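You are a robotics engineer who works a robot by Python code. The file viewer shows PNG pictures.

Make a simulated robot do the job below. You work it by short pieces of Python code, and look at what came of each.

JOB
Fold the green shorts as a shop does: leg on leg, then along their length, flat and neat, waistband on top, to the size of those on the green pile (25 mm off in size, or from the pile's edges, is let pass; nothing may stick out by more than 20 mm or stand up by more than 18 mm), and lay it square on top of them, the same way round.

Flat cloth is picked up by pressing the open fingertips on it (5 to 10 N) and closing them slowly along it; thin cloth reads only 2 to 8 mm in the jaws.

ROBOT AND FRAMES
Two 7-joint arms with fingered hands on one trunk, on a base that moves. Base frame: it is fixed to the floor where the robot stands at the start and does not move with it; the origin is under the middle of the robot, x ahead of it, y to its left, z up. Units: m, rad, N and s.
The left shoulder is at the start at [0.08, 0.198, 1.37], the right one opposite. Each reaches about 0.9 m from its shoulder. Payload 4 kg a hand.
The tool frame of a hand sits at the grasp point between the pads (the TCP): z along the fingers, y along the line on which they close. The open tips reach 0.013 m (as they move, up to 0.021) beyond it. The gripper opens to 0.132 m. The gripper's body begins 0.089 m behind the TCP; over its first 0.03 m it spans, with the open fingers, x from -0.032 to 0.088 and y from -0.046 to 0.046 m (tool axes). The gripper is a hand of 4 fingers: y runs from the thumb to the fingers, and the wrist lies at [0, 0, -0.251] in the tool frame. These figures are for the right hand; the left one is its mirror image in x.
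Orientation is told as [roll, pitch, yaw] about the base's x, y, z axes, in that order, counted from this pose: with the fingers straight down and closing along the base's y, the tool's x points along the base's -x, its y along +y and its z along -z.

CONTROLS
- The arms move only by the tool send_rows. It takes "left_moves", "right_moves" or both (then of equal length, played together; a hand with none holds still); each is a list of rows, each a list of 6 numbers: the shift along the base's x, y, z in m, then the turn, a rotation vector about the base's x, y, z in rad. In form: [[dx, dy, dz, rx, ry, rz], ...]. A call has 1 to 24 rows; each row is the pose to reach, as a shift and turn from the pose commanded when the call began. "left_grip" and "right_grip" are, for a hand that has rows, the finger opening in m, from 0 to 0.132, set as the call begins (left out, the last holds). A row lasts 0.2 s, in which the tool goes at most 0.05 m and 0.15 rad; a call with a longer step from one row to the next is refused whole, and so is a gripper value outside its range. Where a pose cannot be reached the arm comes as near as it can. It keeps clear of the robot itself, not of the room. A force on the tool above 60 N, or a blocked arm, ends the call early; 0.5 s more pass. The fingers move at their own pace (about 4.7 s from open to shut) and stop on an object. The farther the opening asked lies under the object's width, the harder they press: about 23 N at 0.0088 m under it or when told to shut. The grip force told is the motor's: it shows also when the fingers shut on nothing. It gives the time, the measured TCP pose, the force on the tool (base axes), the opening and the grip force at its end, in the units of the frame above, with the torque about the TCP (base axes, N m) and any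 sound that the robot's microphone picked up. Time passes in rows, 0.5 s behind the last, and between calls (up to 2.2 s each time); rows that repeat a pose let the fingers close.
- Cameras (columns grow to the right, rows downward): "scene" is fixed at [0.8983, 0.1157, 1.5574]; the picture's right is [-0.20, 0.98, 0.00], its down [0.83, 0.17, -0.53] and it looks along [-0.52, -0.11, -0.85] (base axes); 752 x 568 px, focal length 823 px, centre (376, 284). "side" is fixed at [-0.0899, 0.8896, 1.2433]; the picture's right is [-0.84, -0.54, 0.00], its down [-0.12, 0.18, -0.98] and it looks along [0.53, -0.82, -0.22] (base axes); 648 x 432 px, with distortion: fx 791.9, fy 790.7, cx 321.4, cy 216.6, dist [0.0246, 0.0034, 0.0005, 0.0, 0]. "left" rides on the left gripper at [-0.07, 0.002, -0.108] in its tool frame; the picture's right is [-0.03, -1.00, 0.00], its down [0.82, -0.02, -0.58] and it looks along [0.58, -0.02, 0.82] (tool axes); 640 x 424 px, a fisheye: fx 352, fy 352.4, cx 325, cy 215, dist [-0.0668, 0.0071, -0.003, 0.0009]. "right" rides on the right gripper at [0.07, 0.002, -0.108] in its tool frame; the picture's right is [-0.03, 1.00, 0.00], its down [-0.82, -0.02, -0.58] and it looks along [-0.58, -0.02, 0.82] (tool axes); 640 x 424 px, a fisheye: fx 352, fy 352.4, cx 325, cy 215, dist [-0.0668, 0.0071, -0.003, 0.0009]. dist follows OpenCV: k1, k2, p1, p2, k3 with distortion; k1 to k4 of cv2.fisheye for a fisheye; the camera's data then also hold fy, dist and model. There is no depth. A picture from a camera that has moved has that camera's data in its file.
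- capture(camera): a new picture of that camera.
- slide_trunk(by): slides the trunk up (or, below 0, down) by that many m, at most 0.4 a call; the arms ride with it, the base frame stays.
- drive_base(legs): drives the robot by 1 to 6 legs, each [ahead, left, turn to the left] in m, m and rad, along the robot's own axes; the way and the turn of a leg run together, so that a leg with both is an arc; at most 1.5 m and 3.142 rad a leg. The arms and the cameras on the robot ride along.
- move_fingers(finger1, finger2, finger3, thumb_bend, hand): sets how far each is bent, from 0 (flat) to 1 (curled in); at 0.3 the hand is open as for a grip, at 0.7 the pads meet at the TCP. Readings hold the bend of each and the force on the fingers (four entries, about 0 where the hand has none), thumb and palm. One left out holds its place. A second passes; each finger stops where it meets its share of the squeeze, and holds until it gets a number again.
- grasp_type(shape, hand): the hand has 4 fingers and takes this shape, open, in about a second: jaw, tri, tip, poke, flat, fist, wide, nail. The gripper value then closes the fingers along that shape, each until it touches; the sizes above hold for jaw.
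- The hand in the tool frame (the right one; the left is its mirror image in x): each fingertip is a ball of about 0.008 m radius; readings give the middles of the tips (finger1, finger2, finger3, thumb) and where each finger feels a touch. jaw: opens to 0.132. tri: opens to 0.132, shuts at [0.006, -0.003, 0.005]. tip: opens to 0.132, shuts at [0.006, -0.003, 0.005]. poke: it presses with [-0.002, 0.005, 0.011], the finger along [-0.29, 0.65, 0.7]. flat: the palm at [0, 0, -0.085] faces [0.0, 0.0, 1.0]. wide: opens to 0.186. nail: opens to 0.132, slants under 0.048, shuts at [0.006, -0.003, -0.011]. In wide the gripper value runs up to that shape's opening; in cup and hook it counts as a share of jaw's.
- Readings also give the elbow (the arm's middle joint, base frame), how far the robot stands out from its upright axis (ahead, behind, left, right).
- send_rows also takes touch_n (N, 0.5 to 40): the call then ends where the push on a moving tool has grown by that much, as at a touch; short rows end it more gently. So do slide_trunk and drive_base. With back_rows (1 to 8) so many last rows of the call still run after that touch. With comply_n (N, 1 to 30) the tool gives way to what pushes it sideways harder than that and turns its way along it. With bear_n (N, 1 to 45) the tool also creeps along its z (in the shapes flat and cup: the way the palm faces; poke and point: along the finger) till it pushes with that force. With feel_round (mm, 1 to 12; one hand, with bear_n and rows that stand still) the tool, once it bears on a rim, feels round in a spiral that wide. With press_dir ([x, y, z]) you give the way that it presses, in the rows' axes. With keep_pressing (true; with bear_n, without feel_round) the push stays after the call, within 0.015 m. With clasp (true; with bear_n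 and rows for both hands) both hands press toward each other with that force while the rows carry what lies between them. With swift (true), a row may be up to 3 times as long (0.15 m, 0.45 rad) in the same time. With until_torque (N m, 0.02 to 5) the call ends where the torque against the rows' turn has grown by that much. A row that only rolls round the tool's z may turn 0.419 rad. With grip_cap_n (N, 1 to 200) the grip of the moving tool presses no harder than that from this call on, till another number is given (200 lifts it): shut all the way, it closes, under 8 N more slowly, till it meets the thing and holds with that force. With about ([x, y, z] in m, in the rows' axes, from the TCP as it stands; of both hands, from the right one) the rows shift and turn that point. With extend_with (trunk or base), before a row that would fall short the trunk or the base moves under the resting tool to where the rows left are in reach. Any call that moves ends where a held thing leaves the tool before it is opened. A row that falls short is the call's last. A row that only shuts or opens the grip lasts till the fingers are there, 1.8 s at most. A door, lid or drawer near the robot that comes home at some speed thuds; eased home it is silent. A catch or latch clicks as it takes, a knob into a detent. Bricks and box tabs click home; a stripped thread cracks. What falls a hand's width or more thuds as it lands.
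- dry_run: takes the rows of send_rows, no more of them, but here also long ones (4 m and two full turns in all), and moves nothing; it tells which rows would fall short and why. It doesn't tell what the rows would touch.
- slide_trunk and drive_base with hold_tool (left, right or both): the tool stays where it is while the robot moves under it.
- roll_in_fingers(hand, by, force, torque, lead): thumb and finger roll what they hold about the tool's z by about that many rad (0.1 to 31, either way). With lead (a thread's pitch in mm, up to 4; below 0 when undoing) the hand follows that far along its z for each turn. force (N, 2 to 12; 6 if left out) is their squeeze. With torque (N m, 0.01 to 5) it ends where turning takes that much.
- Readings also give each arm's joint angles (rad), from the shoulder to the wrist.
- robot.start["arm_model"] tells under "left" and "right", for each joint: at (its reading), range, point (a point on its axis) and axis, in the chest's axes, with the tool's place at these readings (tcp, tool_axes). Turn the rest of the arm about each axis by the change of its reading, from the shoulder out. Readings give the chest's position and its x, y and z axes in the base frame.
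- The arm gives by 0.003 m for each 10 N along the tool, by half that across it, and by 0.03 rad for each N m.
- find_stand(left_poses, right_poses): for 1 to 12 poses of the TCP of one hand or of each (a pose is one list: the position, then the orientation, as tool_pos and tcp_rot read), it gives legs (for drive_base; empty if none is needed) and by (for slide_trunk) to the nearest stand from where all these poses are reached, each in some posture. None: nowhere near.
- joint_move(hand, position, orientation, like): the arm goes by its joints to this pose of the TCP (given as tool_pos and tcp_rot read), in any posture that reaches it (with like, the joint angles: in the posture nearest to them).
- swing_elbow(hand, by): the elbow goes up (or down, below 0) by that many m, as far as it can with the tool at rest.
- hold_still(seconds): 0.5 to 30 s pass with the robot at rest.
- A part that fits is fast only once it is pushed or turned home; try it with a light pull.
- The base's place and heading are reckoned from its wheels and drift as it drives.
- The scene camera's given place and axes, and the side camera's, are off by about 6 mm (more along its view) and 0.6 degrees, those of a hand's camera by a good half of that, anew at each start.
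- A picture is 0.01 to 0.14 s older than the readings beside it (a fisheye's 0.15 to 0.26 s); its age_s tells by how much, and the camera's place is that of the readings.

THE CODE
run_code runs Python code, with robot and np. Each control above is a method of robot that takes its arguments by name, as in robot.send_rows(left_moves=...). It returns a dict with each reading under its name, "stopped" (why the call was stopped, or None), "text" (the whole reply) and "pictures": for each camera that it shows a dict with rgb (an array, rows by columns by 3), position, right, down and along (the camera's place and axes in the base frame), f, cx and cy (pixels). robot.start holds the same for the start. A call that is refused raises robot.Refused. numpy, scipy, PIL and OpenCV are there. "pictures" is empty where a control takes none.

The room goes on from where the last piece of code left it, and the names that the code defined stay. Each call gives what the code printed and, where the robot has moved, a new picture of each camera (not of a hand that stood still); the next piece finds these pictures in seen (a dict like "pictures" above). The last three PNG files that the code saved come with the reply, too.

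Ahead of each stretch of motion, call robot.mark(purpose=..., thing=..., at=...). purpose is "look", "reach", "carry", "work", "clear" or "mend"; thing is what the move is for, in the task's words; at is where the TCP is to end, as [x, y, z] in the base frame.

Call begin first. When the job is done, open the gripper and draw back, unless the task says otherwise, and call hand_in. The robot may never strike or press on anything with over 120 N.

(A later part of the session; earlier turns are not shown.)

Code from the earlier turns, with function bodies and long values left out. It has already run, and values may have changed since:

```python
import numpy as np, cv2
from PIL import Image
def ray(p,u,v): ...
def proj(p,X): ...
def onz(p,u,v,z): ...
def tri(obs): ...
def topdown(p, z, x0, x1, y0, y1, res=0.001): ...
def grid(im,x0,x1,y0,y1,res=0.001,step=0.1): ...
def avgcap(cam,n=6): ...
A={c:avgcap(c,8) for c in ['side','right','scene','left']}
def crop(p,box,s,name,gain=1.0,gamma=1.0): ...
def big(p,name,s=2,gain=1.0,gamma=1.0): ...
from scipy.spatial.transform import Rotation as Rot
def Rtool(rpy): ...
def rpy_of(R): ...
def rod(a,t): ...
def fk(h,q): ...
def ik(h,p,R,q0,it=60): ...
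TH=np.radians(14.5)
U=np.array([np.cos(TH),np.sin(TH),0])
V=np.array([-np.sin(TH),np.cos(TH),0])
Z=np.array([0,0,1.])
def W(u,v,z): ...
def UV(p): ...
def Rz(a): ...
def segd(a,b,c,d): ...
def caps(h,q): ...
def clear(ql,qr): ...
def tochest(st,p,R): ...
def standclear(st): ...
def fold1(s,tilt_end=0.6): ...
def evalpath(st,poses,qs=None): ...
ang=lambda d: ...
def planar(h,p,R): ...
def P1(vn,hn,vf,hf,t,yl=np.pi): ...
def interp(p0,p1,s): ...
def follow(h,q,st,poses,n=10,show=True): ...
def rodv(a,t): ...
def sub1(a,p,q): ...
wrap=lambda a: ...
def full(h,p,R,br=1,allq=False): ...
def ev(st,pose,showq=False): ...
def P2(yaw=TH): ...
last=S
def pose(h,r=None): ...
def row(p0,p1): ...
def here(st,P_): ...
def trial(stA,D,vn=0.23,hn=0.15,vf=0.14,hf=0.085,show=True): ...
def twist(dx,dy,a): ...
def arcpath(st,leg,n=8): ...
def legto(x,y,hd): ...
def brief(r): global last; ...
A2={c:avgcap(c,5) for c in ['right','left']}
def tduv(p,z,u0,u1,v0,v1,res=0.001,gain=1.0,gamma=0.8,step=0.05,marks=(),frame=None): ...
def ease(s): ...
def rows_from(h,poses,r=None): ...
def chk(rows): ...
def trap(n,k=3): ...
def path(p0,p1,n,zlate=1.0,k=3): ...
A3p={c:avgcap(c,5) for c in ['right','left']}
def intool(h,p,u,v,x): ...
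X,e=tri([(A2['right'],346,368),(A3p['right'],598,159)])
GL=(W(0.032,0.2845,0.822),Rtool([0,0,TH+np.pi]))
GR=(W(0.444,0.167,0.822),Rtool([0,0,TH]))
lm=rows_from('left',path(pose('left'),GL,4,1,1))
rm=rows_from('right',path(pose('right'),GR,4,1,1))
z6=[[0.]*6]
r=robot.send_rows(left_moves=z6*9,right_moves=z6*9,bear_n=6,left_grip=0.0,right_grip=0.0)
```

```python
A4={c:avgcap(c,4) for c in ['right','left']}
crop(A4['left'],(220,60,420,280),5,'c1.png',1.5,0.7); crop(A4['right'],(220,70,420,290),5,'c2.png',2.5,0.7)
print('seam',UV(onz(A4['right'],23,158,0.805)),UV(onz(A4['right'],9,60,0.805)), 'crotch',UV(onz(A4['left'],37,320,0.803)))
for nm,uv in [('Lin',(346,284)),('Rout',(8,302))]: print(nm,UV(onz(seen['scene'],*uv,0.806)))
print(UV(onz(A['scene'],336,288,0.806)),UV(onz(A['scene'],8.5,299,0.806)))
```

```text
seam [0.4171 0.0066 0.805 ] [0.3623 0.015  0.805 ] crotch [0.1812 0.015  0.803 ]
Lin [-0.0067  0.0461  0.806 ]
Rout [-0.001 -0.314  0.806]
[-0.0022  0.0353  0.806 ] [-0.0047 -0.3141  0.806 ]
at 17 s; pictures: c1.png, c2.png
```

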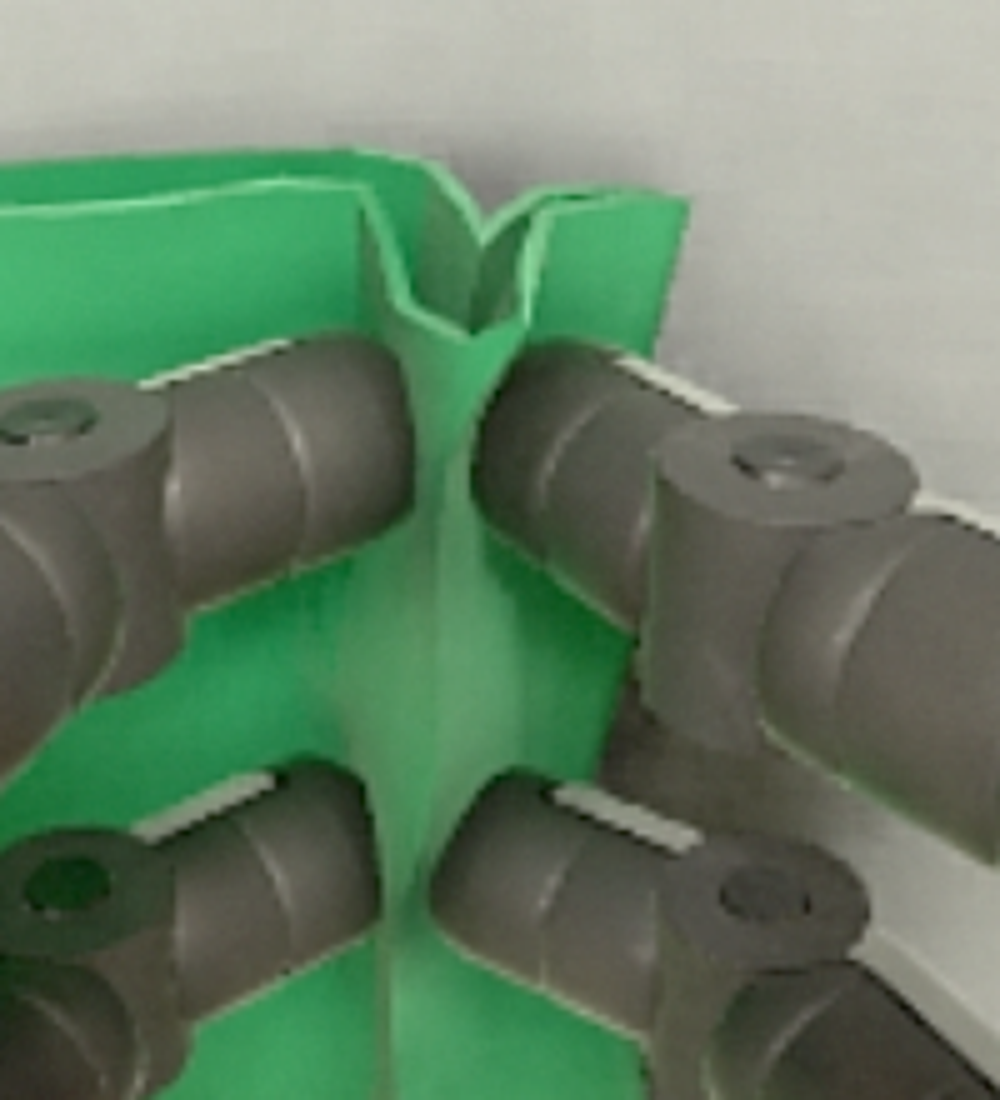

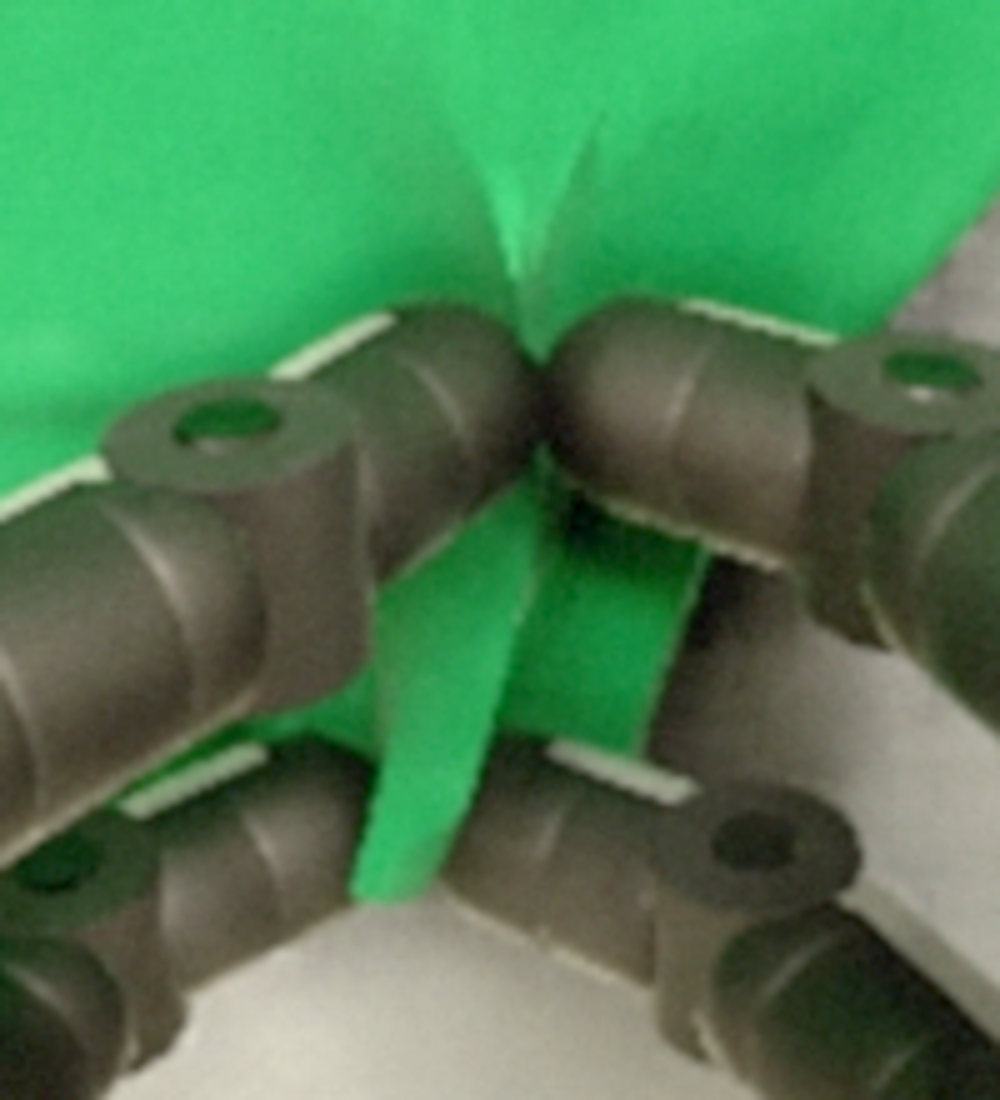

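```python
stA=np.array([0.3068,-0.2023,1.014,1.3216])
def PQ(un,vn,hn,uf,vf,hf,tl=0,tr=0):
    return [(W(un,vn,0.816+hn),rod(U,tl)@Rtool([0,0,TH+np.pi])),(W(uf,vf,0.816+hf),rod(U,tr)@Rtool([0,0,TH]))]
for z in (1.32,1.36,1.40):
  for tl in (0,0.25,0.45):
    a=stA.copy(); a[3]=z; b=a.copy(); b[:2]-=0.28*V[:2]
    L=[(a,PQ(0.042,0.19,0.19,0.443,0.147,0.065,tl)),(b,PQ(0.048,-0.13,0.215,0.443,-0.133,0.065,tl)),(b,PQ(0.04,-0.2,0.16,0.443,-0.14,0.05,tl)),(b,PQ(0.035,-0.25,0.08,0.443,-0.15,0.03,tl/2)),(b,PQ(0.032,-0.275,0.01,0.443,-0.16,0.01,0))]
    print(z,tl,np.array([ev(s,p)[:3] for s,p in L]).round(2).tolist())
```

```text
1.32 0 [[-0.11, 0.22, 0.16], [-0.19, 0.22, 0.12], [-0.02, 0.22, 0.07], [0.31, 0.21, 0.03], [0.42, 0.22, 0.04]]
1.32 0.25 [[-0.03, 0.22, 0.12], [-0.15, 0.22, 0.09], [-0.04, 0.22, 0.03], [0.29, 0.21, 0.01], [0.42, 0.22, 0.04]]
1.32 0.45 [[0.02, 0.22, 0.08], [-0.14, 0.22, 0.06], [-0.05, 0.22, -0.01], [0.24, 0.21, -0.01], [0.42, 0.22, 0.04]]
1.36 0 [[0.06, 0.18, 0.16], [-0.04, 0.18, 0.12], [0.14, 0.18, 0.07], [0.42, 0.18, 0.04], [0.37, 0.16, 0.06]]
1.36 0.25 [[0.11, 0.18, 0.11], [0.0, 0.18, 0.08], [0.11, 0.18, 0.02], [0.41, 0.18, 0.02], [0.37, 0.16, 0.06]]
1.36 0.45 [[0.16, 0.18, 0.07], [0.0, 0.18, 0.04], [0.08, 0.18, -0.02], [0.4, 0.18, 0.0], [0.37, 0.16, 0.06]]
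1.4 0 [[0.21, 0.14, 0.15], [0.09, 0.14, 0.12], [0.31, 0.13, 0.07], [0.4, 0.11, 0.06], [0.3, 0.1, 0.09]]
1.4 0.25 [[0.26, 0.14, 0.1], [0.15, 0.14, 0.07], [0.27, 0.13, 0.02], [0.42, 0.11, 0.04], [0.3, 0.1, 0.09]]
1.4 0.45 [[0.32, 0.14, 0.07], [0.15, 0.14, 0.03], [0.22, 0.13, -0.01], [0.4, 0.11, 0.03], [0.3, 0.1, 0.09]]
at 17 s; pictures: none, as the robot has not moved
```

```python
def spl(pts,n,k=2):
    from scipy.interpolate import PchipInterpolator
    P_=np.array([p[0] for p in pts]); d=np.r_[0,np.cumsum(np.linalg.norm(np.diff(P_,axis=0),axis=1)+1e-4)]; d/=d[-1]
    return spl_t(pts,d,n,k)
def spl_t(pts,d,n,k=2):
    from scipy.interpolate import PchipInterpolator
    P_=np.array([p[0] for p in pts]); f=PchipInterpolator(d,P_)
    rv=np.array([Rot.from_matrix(p[1]@pts[0][1].T).as_rotvec() for p in pts]); g=PchipInterpolator(d,rv)
    return [(f(s),Rot.from_rotvec(g(s)).as_matrix()@pts[0][1]) for s in np.clip(trap(n,k),0,1)]
def both(keys,d,n,k=2):
    lm=rows_from('left',spl_t([pose('left')]+[q[0] for q in keys],d,n,k)); rm=rows_from('right',spl_t([pose('right')]+[q[1] for q in keys],d,n,k))
    print('steps',chk(lm),chk(rm)); return lm,rm
lm,rm=both([PQ(0.034,0.265,0.05,0.4435,0.159,0.012),PQ(0.042,0.19,0.135,0.443,0.142,0.02)],[0,0.35,1],10)
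robot.mark(purpose='work',thing='green shorts: fold the left leg onto the right leg',at=[float(x) for x in W(0.032,-0.275,0.83)])
r=robot.send_rows(left_moves=lm,right_moves=rm); brief(r)
if r['stopped'] is None:
    r=robot.slide_trunk(by=0.06); brief(r)
```

```text
steps (np.float64(0.0232), np.float64(0.0044)) (np.float64(0.005), np.float64(0.0035))
t 19.2 stopped None base [0.3068, -0.2023, 1.014] chest z 1.3279
  left pos [0.4518, 0.1387, 0.9475] uv [0.0418 0.1903 0.9475] rot [-0.003, -0.005, -2.89] F [1.3, 2.2, -5.5] w 0.0002 gf 22.9 ff [0.0, 0.0, 0.0, 0.0, 0.1, 0.0] q [-0.454, -0.668, 1.344, 1.386, 1.829, 2.873, -0.045]
  right pos [0.8525, 0.1922, 0.8318] uv [0.4431 0.1418 0.8318] rot [-0.003, -0.002, 0.253] F [-1.6, 2.6, -1.5] w 0.0024 gf 22.7 ff [0.0, 0.0, 0.0, 0.1, 0.1, 0.0] q [0.096, 0.531, 0.34, 0.759, 2.478, 1.993, 1.576]
t 20.7 stopped None base [0.3068, -0.2023, 1.014] chest z 1.3873
  left pos [0.4517, 0.1396, 1.0066] uv [0.0419 0.1912 1.0066] rot [-0.003, -0.005, -2.89] F [0.5, 0.4, -3.6] w 0.0002 gf 23.0 ff [0.0, 0.0, 0.0, 0.1, 0.1, 0.1] q [-0.45, -0.674, 1.351, 1.381, 1.843, 2.859, -0.037]
  right pos [0.8526, 0.1925, 0.891] uv [0.4433 0.142  0.891 ] rot [-0.005, 0.002, 0.251] F [-1.9, -1.8, -2.8] w 0.0024 gf 23.1 ff [0.0, 0.1, 0.0, 0.0, 0.0, 0.0] q [0.096, 0.529, 0.354, 0.74, 2.482, 1.99, 1.58]
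at 21 s; pictures: scene, right, left, side
```

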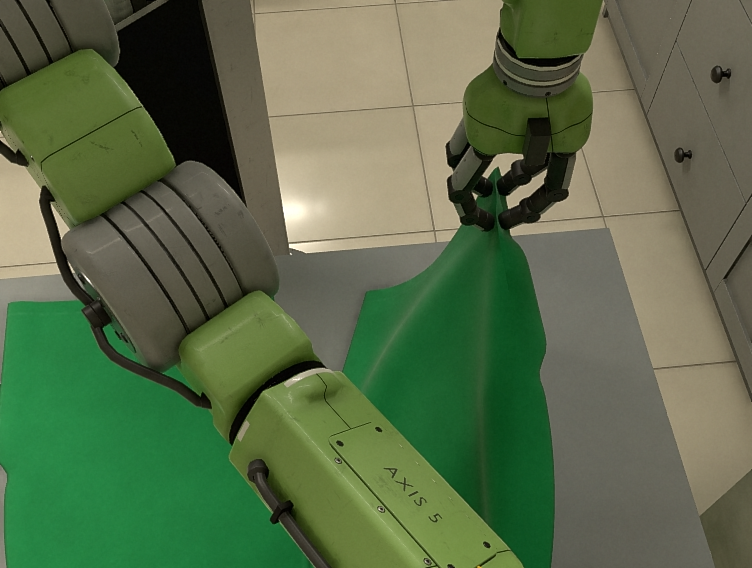

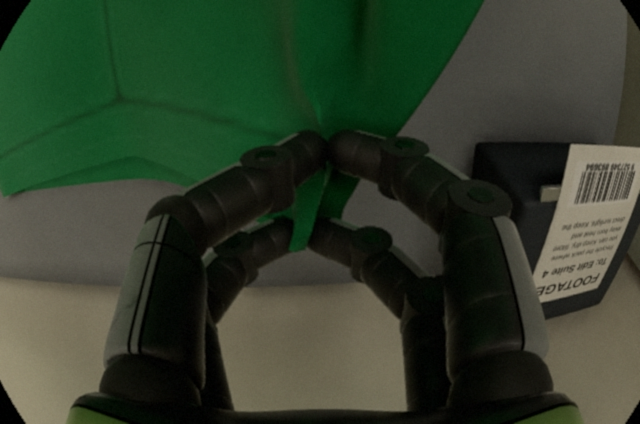

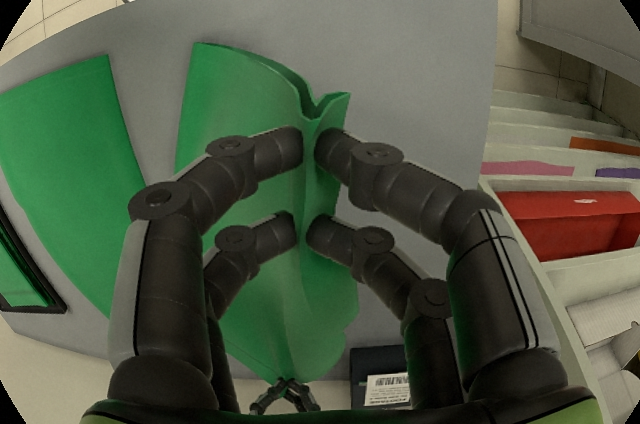

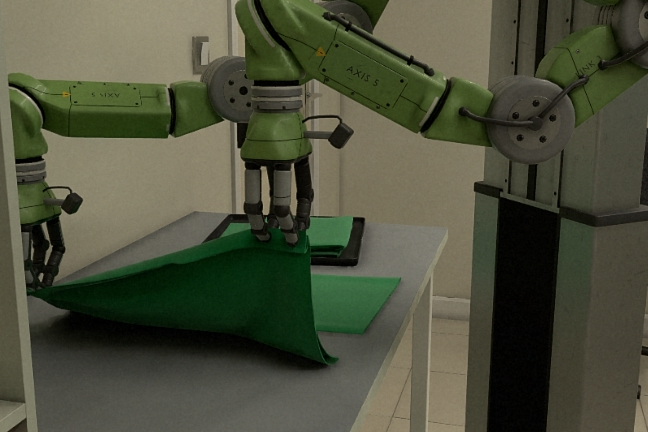

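```python
b=last['robot x, y, heading']; tgt=np.array(b[:2])-0.27*V[:2]
leg=legto(tgt[0],tgt[1],b[2]); print(leg,standclear(np.array([*tgt,b[2],1.38])))
r=robot.drive_base(legs=[leg]); brief(r)
```

```text
[np.float64(-0.1861901799752936), np.float64(-0.1955331605655873), 0.0] (np.float64(0.07139998259364465), np.float64(0.1135103202181266))
t 23.8 stopped None base [0.3742, -0.46, 1.01] chest z 1.3873
  left pos [0.519, -0.123, 1.0075] uv [ 0.0413 -0.0799  1.0075] rot [-0.005, -0.005, -2.896] F [-1.6, 1.9, -3.7] w 0.0002 gf 22.4 ff [0.0, 0.1, 0.0, 0.0, 0.0, 0.1] q [-0.452, -0.675, 1.353, 1.382, 1.841, 2.859, -0.035]
  right pos [0.9204, -0.0717, 0.8923] uv [ 0.4428 -0.1307  0.8923] rot [-0.002, 0.0, 0.248] F [-2.4, 0.0, -2.6] w 0.0024 gf 22.6 ff [0.0, 0.0, 0.1, 0.0, 0.0, 0.0] q [0.096, 0.525, 0.358, 0.744, 2.48, 1.993, 1.576]
at 24 s; pictures: scene, right, left, side
```

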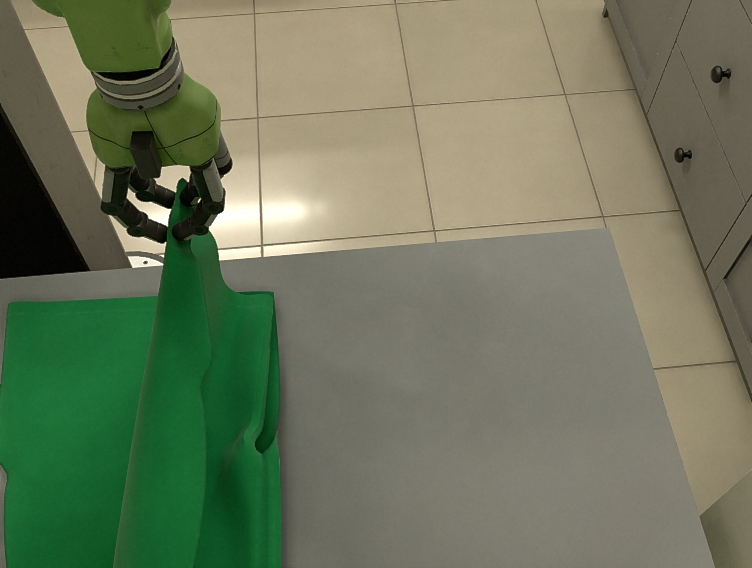

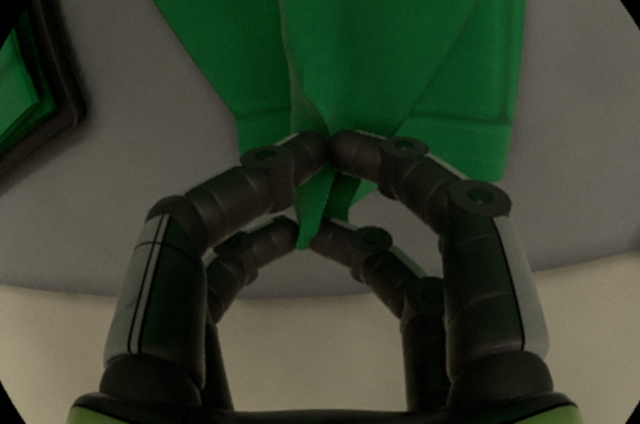

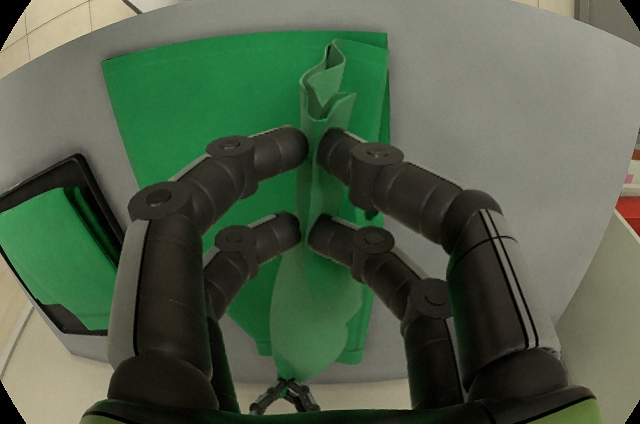

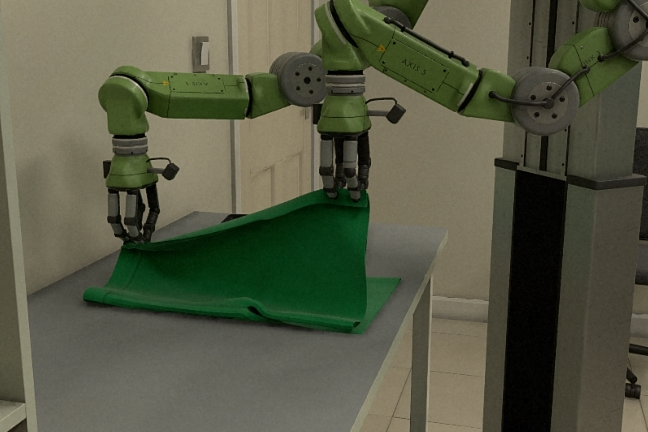

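```python
A5={c:avgcap(c,4) for c in ['right','left','scene','side']}
Image.fromarray(np.hstack([tduv(A5['scene'],0.806,-0.05,0.55,-0.4,0.1,0.001,1.1),tduv(A5['left'],0.806,-0.05,0.55,-0.4,0.1,0.001,1.1),tduv(A5['right'],0.806,-0.05,0.55,-0.4,0.1,0.001,1.6)])).save('c1.png')
crop(A5['side'],(60,170,420,360),4,'c2.png',1.8,0.7)
crop(A5['left'],(0,0,420,424),3,'c3.png',1.2,0.8)
```

```text
at 25 s; pictures: c1.png, c2.png, c3.png
```

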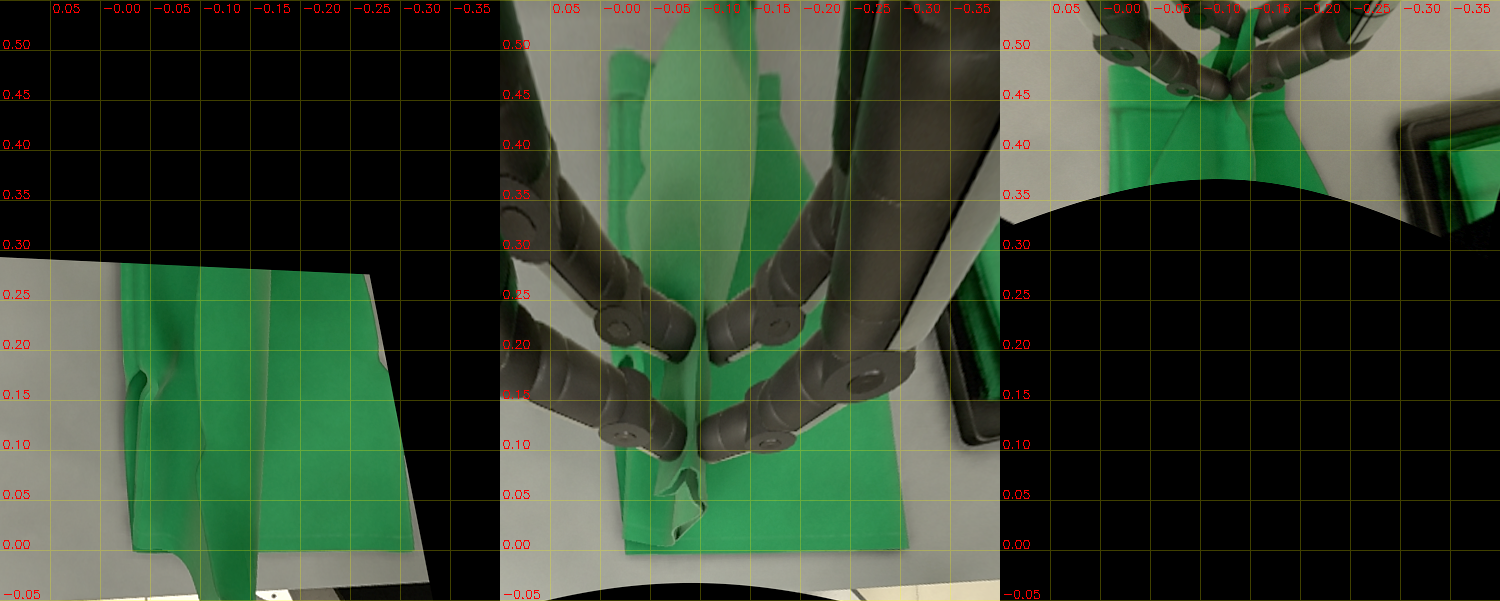

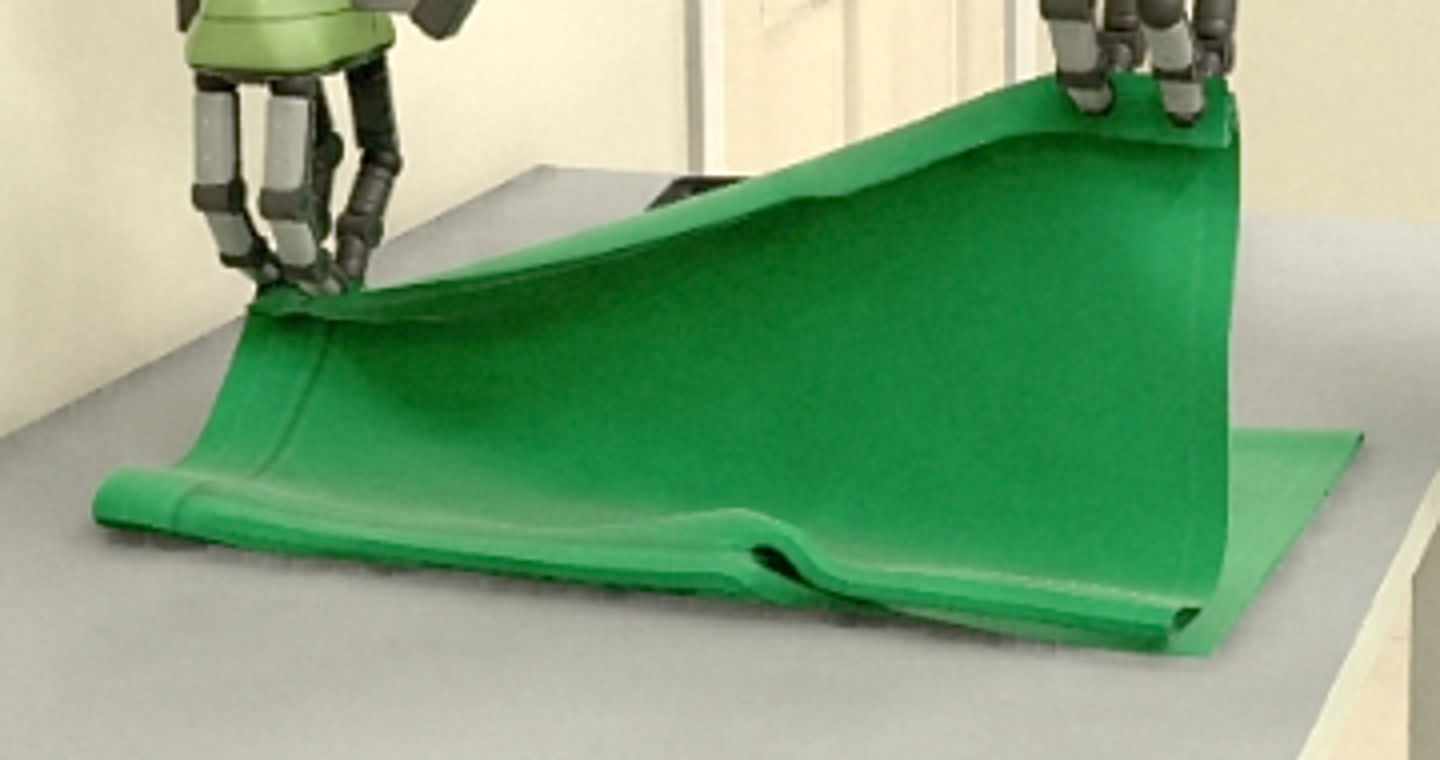

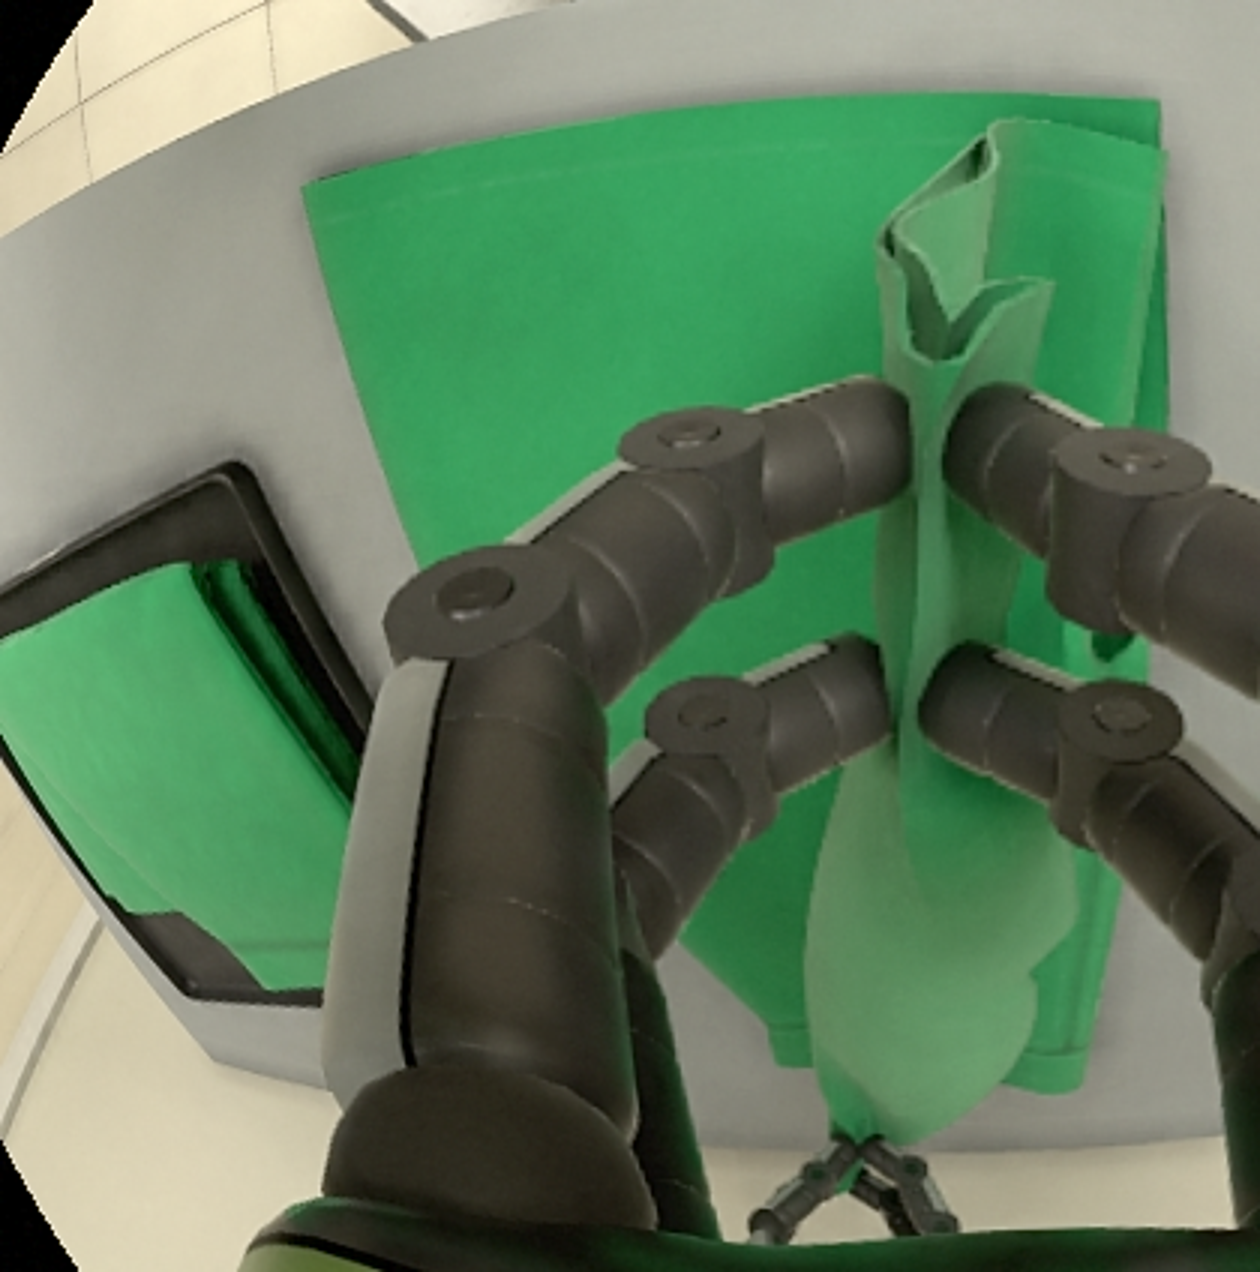

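```python
for nm,obs in {
 'wb right corner':[(A5['left'],262/3,987/3),(A['side'],180+305/6,200+138/6)],
 'hem corner':[(A5['left'],120/3,912/3),(A['side'],180+522/6,200+97/6)],
 'near left':[(A5['left'],192/3,563/3),(A['side'],180+985/6,200+272/6)],
 'wb left':[(A5['right'],28,107),(A['side'],180+195/6,200+268/6),(A['right'],50+808/4,270+462/4)],
 'tray near left':[(A5['left'],240/3,462/3),(A['side'],180+1062/6,200+352/6)]}.items():
    X,e=tri(obs); print(nm,X,UV(X),e)
PT=np.radians(31.5); PF=(np.array([0.93,-0.285,0]),np.array([np.cos(PT),np.sin(PT),0]),np.array([-np.sin(PT),np.cos(PT),0]))
Image.fromarray(np.hstack([tduv(A5['left'],0.84,-0.36,0.08,-0.38,0.08,0.0008,1.2,frame=PF),tduv(A5['right'],0.84,-0.36,0.08,-0.38,0.08,0.0008,1.6,frame=PF)])).save('c1.png')
crop(A5['scene'],(150,260,350,568),4,'c2.png',1.5,0.8)
k=PQ(0.047,-0.04,0.243,0.441,-0.04,0.125)
print(robot.dry_run(left_moves=[row(pose('left'),k[0])],right_moves=[row(pose('right'),k[1])])['text'])
stB=np.array([0.3742,-0.46,1.01,1.387])
for z in (1.387,1.41,1.43):
    stB[3]=z; print(z,np.round(ev(stB,k),3),np.round(ev(stB,PQ(0.032,-0.27,0.01,0.443,-0.15,0.01)),3))
```

```text
wb right corner [ 0.994  -0.4278  0.8454] [ 0.4249 -0.494   0.8454] [0.0065, 0.0065]
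hem corner [ 0.9889 -0.5529  0.8394] [ 0.3886 -0.6137  0.8394] [0.0053, 0.0053]
near left [ 0.672  -0.376   0.8562] [ 0.1261 -0.3631  0.8562] [0.0032, 0.0032]
wb left [ 0.9233 -0.2779  0.8378] [ 0.394  -0.3311  0.8378] [0.0043, 0.0066, 0.0044]
tray near left [ 0.6331 -0.3566  0.8406] [ 0.0933 -0.3346  0.8406] [0.002, 0.002]
left hand would fall short: row 1 (row 1: joint 3, 6 at its end (1 is at the shoulder); short by 0.008 m and 0.0 rad; no clear posture reaches the last pose from here; it does with the base 0.0 m ahead and 0.1 to the left; it does with the tool turned by [0.262, 0.07, 0.0] rad about the base axes; with extend_with the robot looks for a place from which the rows are in reach)
left fingertips at the last pose, as now bent (base frame): [[0.5, -0.101, 1.053], [0.536, -0.095, 1.054], [0.532, -0.08, 1.055], [0.496, -0.086, 1.054]]
right fingertips at the last pose, as now bent (base frame): [[0.876, 0.021, 0.937], [0.913, 0.021, 0.938], [0.917, 0.004, 0.938], [0.879, 0.008, 0.936]]
1.387 [-0.027  0.071  0.147  0.315] [0.32  0.123 0.072 0.24 ]
1.41 [0.056 0.035 0.145 0.325] [0.296 0.087 0.097 0.25 ]
1.43 [ 0.132 -0.     0.145  0.335] [0.253 0.04  0.126 0.271]
at 25 s; pictures: scene, side, c1.png, c2.png
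```

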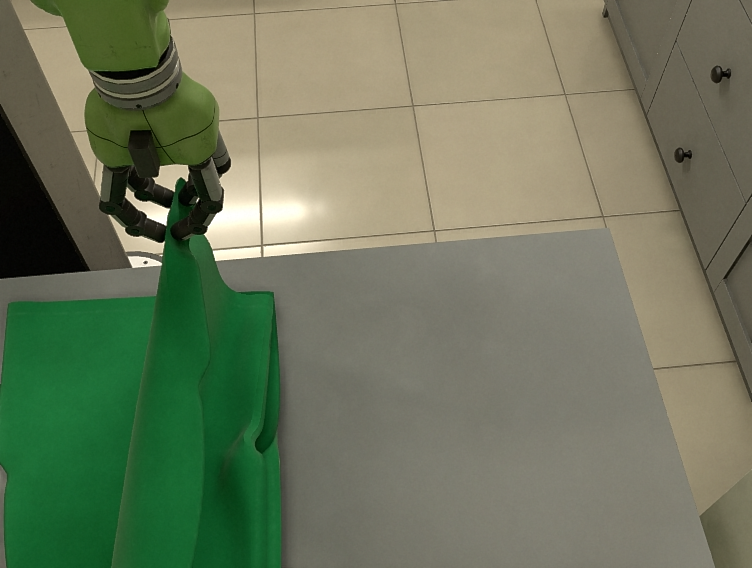

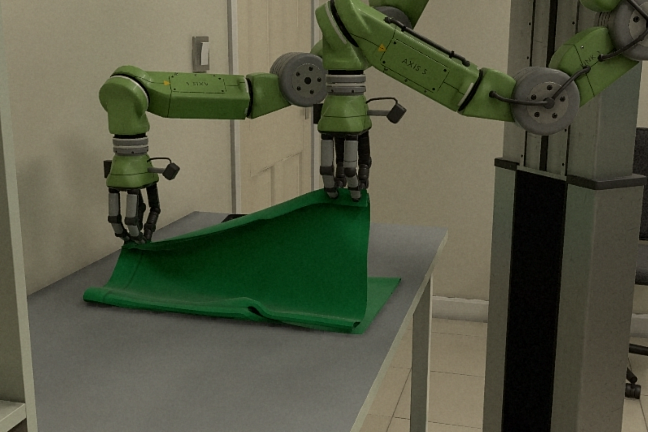

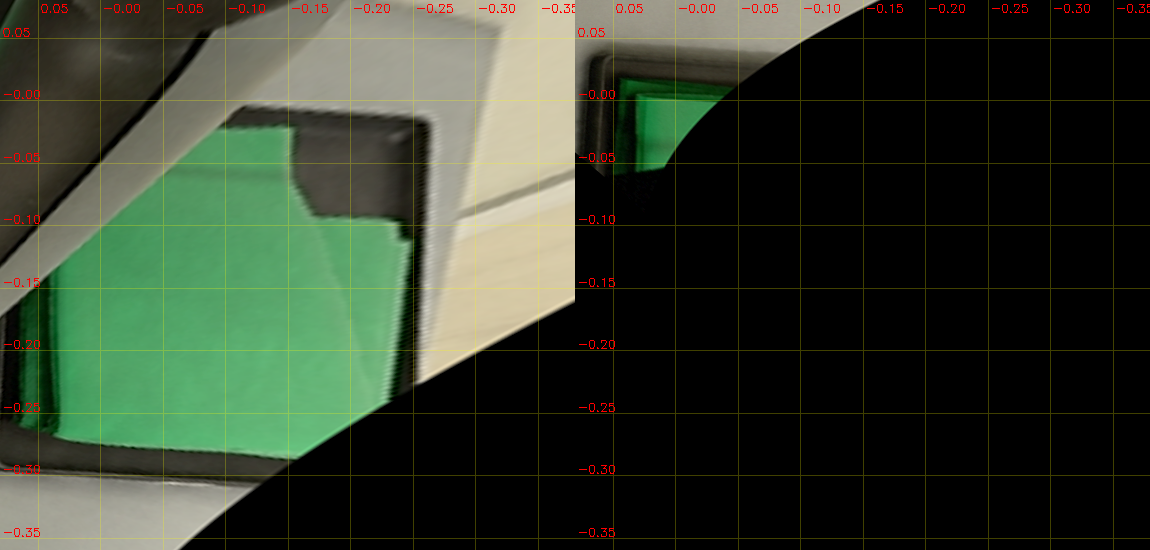

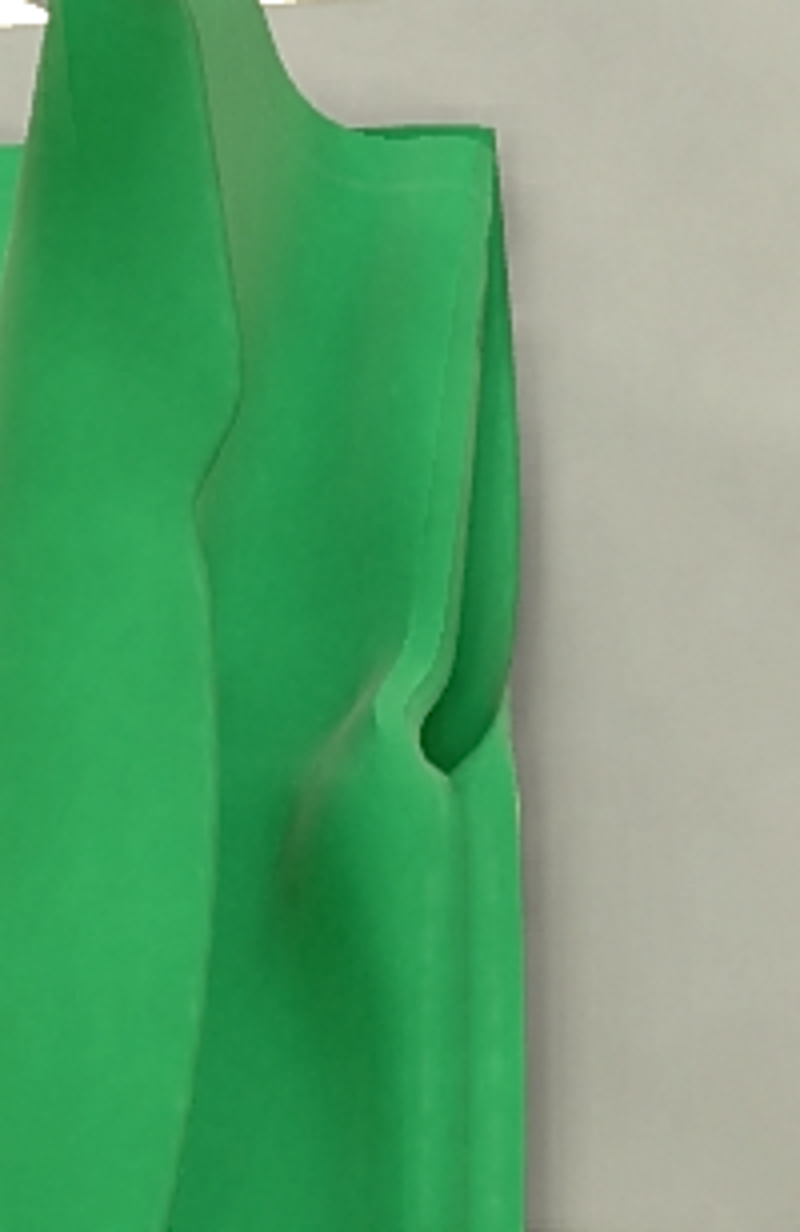

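```python
k=PQ(0.036,-0.022,0.235,0.443,-0.035,0.125,0.2,0)
k0=PQ(0.038,-0.05,0.212,0.443,-0.085,0.104,0.1,0)
lm,rm=both([k0,k],[0,0.5,1],7,1)
t=robot.dry_run(left_moves=lm,right_moves=rm)['text']; print(t)
if t.startswith('every'):
    robot.mark(purpose='mend',thing='green shorts: bring the fold back onto the middle seam',at=[float(x) for x in k[1][0]])
    r=robot.send_rows(left_moves=lm,right_moves=rm); brief(r)
```

```text
steps (np.float64(0.0122), np.float64(0.0336)) (np.float64(0.0182), np.float64(0.0024))
every row is in reach
left fingertips at the last pose, as now bent (base frame): [[0.485, -0.085, 1.042], [0.521, -0.079, 1.043], [0.517, -0.064, 1.047], [0.481, -0.07, 1.046]]
right fingertips at the last pose, as now bent (base frame): [[0.877, 0.027, 0.937], [0.914, 0.026, 0.938], [0.918, 0.01, 0.938], [0.88, 0.013, 0.936]]
t 27.2 stopped None base [0.3742, -0.4599, 1.01] chest z 1.3873
  left pos [0.4989, -0.0663, 1.0503] uv [ 0.0361 -0.02    1.0503] rot [-0.199, 0.003, -2.885] F [-0.1, -1.3, -4.1] w 0.0002 gf 23.4 ff [0.0, 0.0, 0.0, 0.1, 0.1, 0.0] q [-0.419, -0.728, 1.508, 1.346, 1.695, 2.798, -0.103]
  right pos [0.8962, 0.024, 0.9399] uv [ 0.4433 -0.032   0.9399] rot [-0.005, 0.002, 0.248] F [-0.2, -2.6, -3.3] w 0.0024 gf 23.2 ff [0.0, 0.0, 0.0, 0.1, 0.1, 0.1] q [-0.028, 0.995, 0.073, 0.443, 2.56, 1.833, 1.782]
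at 27 s; pictures: scene, right, left, side
```

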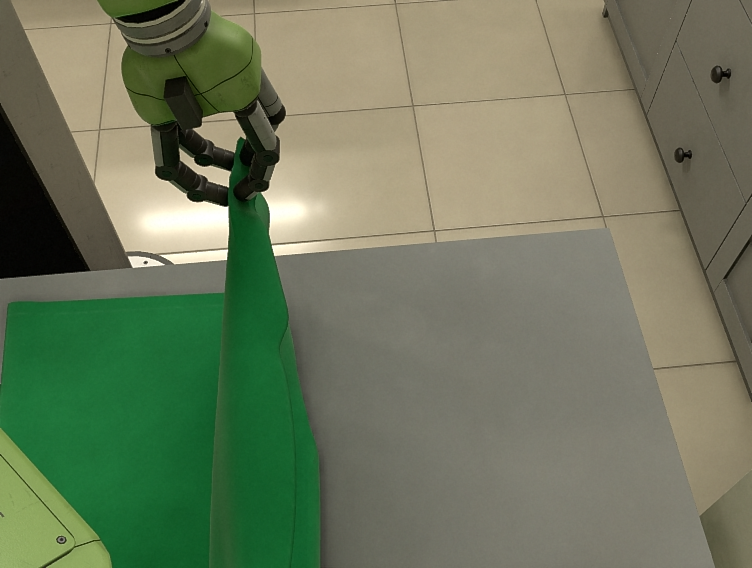

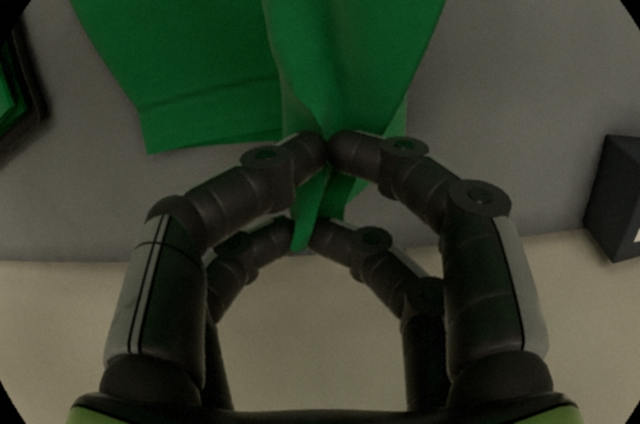

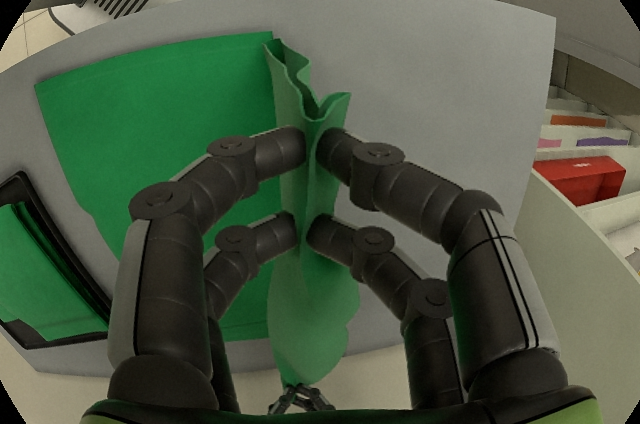

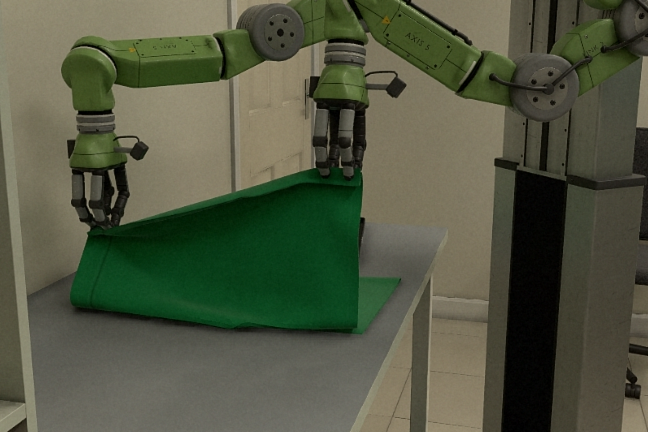

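```python
from scipy.optimize import minimize
def sheet(hand,Ltop,Lb=0.013,Lbot=0.07,ds=0.004,th0=None,t=0.004,kw=3e4):
    # chain starts on the table Lbot before the seam (x=0), runs +x, folds over; units of Lb
    n=int(round((Lbot+Ltop)/ds)); d=(Lbot+Ltop)/n/Lb; hx,hz=np.array(hand)/Lb; sm=(np.arange(1,n+1)*d*Lb-Lbot)
    fl=np.where(sm>0.022,t/Lb,0.)
    def E(th):
        c=np.cos(th)*d; s=np.sin(th)*d; x=-Lbot/Lb+np.cumsum(c); z=np.cumsum(s)
        dt=np.diff(np.r_[0,th]); pen=np.minimum(z-fl*(x<0.5),0)
        e=0.5*(dt**2).sum()/d+d*z.sum()+0.5*300*(pen**2).sum()+0.5*300*((x[-1]-hx)**2+(z[-1]-hz)**2)
        gx=np.zeros(n); gz=d+300*pen; gx[-1]+=300*(x[-1]-hx); gz[-1]+=300*(z[-1]-hz)
        Gx=np.cumsum(gx[::-1])[::-1]; Gz=np.cumsum(gz[::-1])[::-1]
        g=-s*Gx+c*Gz+(dt-np.r_[dt[1:],0])/d
        return e,g
    if th0 is None: th0=np.clip((sm+0.01)/0.03,0,1)*1.8
    r=minimize(E,th0,jac=True,method='L-BFGS-B',options=dict(maxiter=3000,maxfun=6000,ftol=1e-13)); th=r.x
    x=-Lbot+np.cumsum(np.cos(th))*d*Lb; z=np.cumsum(np.sin(th))*d*Lb
    i=x.argmax(); apex=sm[i]
    j=np.where((sm>apex+0.02)&(th>np.pi-0.02))[0]
    gap=None;mis=None
    if len(j): k=j[z[j].argmin()]; gap=z[k]-t; mis=-x[k]-sm[k]
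    return th,x,z,sm,apex,gap,mis
for Lb in (0.011,0.016):
  for Lt in (0.146,0.263):
    print('Lb',Lb,'Ltop',Lt)
    for h in ((0.11,0.09,0.07,0.05,0.035) if Lt<0.2 else (0.22,0.18,0.14,0.10,0.06)):
        th=None;o=[]
        for s_ in np.arange(0.0,Lt+0.03,0.008):
            th,x,z,sm,apex,gap,mis=sheet((-s_,h),Lt,Lb,th0=th,ds=0.005)
            if gap is not None and abs(mis)<0.022: o.append(f's{s_*1e3:.0f}:gap{gap*1e3:.0f},m{mis*1e3:.0f}')
        print('  h',h,' '.join(o))
```

```text
Lb 0.011 Ltop 0.146
  h 0.11 s48:gap-0,m-4 s56:gap-0,m4 s64:gap-0,m12 s72:gap-0,m19
  h 0.09 s56:gap-0,m-16 s64:gap-0,m-8 s72:gap-0,m0 s80:gap-0,m6 s88:gap-0,m15
  h 0.07 
  h 0.05 
  h 0.035 s16:gap-0,m-18 s24:gap-0,m-13 s32:gap-0,m-8
Lb 0.011 Ltop 0.263
  h 0.22 s40:gap-0,m-21 s48:gap-0,m-13 s56:gap-0,m-5 s64:gap-0,m4 s72:gap-0,m8 s80:gap-0,m17
  h 0.18 s88:gap-0,m-14 s96:gap-0,m-5 s104:gap-0,m4 s112:gap-0,m12 s120:gap-0,m17
  h 0.14 s120:gap-0,m3 s128:gap-0,m9 s136:gap-0,m13 s144:gap-0,m16 s152:gap-0,m19
  h 0.1 s32:gap-0,m-15 s40:gap-0,m-17 s48:gap-0,m-18 s56:gap-0,m-12 s64:gap-0,m-4 s72:gap-0,m5 s80:gap-0,m13 s160:gap-0,m-17 s168:gap-0,m-8 s176:gap-0,m-1 s184:gap-0,m7 s192:gap-0,m16
  h 0.06 
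Lb 0.016 Ltop 0.146
  h 0.11 s72:gap7,m7
  h 0.09 s56:gap-0,m-15 s64:gap-0,m-8 s72:gap-0,m-3 s80:gap-0,m5 s88:gap-0,m13 s96:gap-0,m21
  h 0.07 s80:gap-0,m-15 s88:gap-0,m-7 s96:gap-0,m1 s104:gap-0,m8 s112:gap-0,m16
  h 0.05 
  h 0.035 s112:gap-0,m-17 s120:gap-0,m-9 s128:gap-0,m-1 s136:gap-0,m7 s144:gap-0,m15
Lb 0.016 Ltop 0.263
  h 0.22 s72:gap-0,m13 s80:gap-0,m18
  h 0.18 s88:gap-0,m-16 s96:gap-0,m-8 s104:gap-0,m-2 s112:gap-0,m7 s120:gap-0,m15
  h 0.14 s128:gap-0,m-16 s136:gap-0,m-7 s144:gap-0,m-0 s152:gap-0,m7 s160:gap-0,m16
  h 0.1 s168:gap-0,m-15 s176:gap-0,m-7 s184:gap-0,m1 s192:gap-0,m8 s200:gap-0,m16
  h 0.06 s56:gap-0,m-20 s64:gap-0,m-19 s72:gap-0,m-11 s80:gap-0,m-5 s88:gap-0,m1 s96:gap-0,m2 s104:gap-0,m9 s112:gap-0,m12 s200:gap-0,m-21 s208:gap-0,m-14 s216:gap-0,m-6 s224:gap-0,m1 s232:gap-0,m8 s240:gap-0,m15
at 27 s; pictures: none, as the robot has not moved
```

```python
def SH(sn,hn,sf,hf,tl=0,un=0.037):
    return PQ(un,-sn+0.0195,hn+0.808-0.816,0.4435,-sf+0.0155,hf+0.808-0.816,tl,0)
keys=[SH(0.082,0.198,0.062,0.100,0.12),SH(0.16,0.121,0.097,0.066,0.0),SH(0.236,0.045,0.127,0.036),SH(0.256,0.022,0.137,0.022)]
lm,rm=both(keys,[0,0.22,0.55,0.88,1],16,2)
t=robot.dry_run(left_moves=lm,right_moves=rm)['text']; print(t)
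if t.startswith('every'):
    robot.mark(purpose='work',thing='green shorts: lay the left leg on the right leg',at=[float(x) for x in keys[-1][0][0]])
    r=robot.send_rows(left_moves=lm,right_moves=rm); brief(r)
```

```text
steps (np.float64(0.0244), np.float64(0.0343)) (np.float64(0.0115), np.float64(0.0028))
every row is in reach
left fingertips at the last pose, as now bent (base frame): [[0.54, -0.296, 0.825], [0.576, -0.29, 0.826], [0.572, -0.274, 0.827], [0.536, -0.28, 0.826]]
right fingertips at the last pose, as now bent (base frame): [[0.899, -0.06, 0.827], [0.936, -0.06, 0.828], [0.941, -0.077, 0.828], [0.903, -0.073, 0.826]]
t 32.7 stopped None base [0.3742, -0.4599, 1.01] chest z 1.3849
  left pos [0.5539, -0.276, 0.8307] uv [ 0.0368 -0.2368  0.8307] rot [-0.004, -0.003, -2.892] F [1.3, 1.4, -2.6] w 0.0002 gf 23.3 ff [0.0, 0.0, 0.0, 0.1, 0.0, 0.1] q [-0.97, -0.487, 0.721, 1.459, 2.426, 2.091, 1.068]
  right pos [0.9186, -0.0639, 0.8307] uv [ 0.443  -0.1227  0.8307] rot [0.004, 0.002, 0.258] F [-2.2, 2.0, -0.4] w 0.0024 gf 22.5 ff [0.0, 0.0, 0.1, 0.0, 0.0, 0.0] q [0.093, 0.674, 0.119, 0.639, 2.621, 1.716, 1.705]
at 33 s; pictures: scene, right, left, side
```

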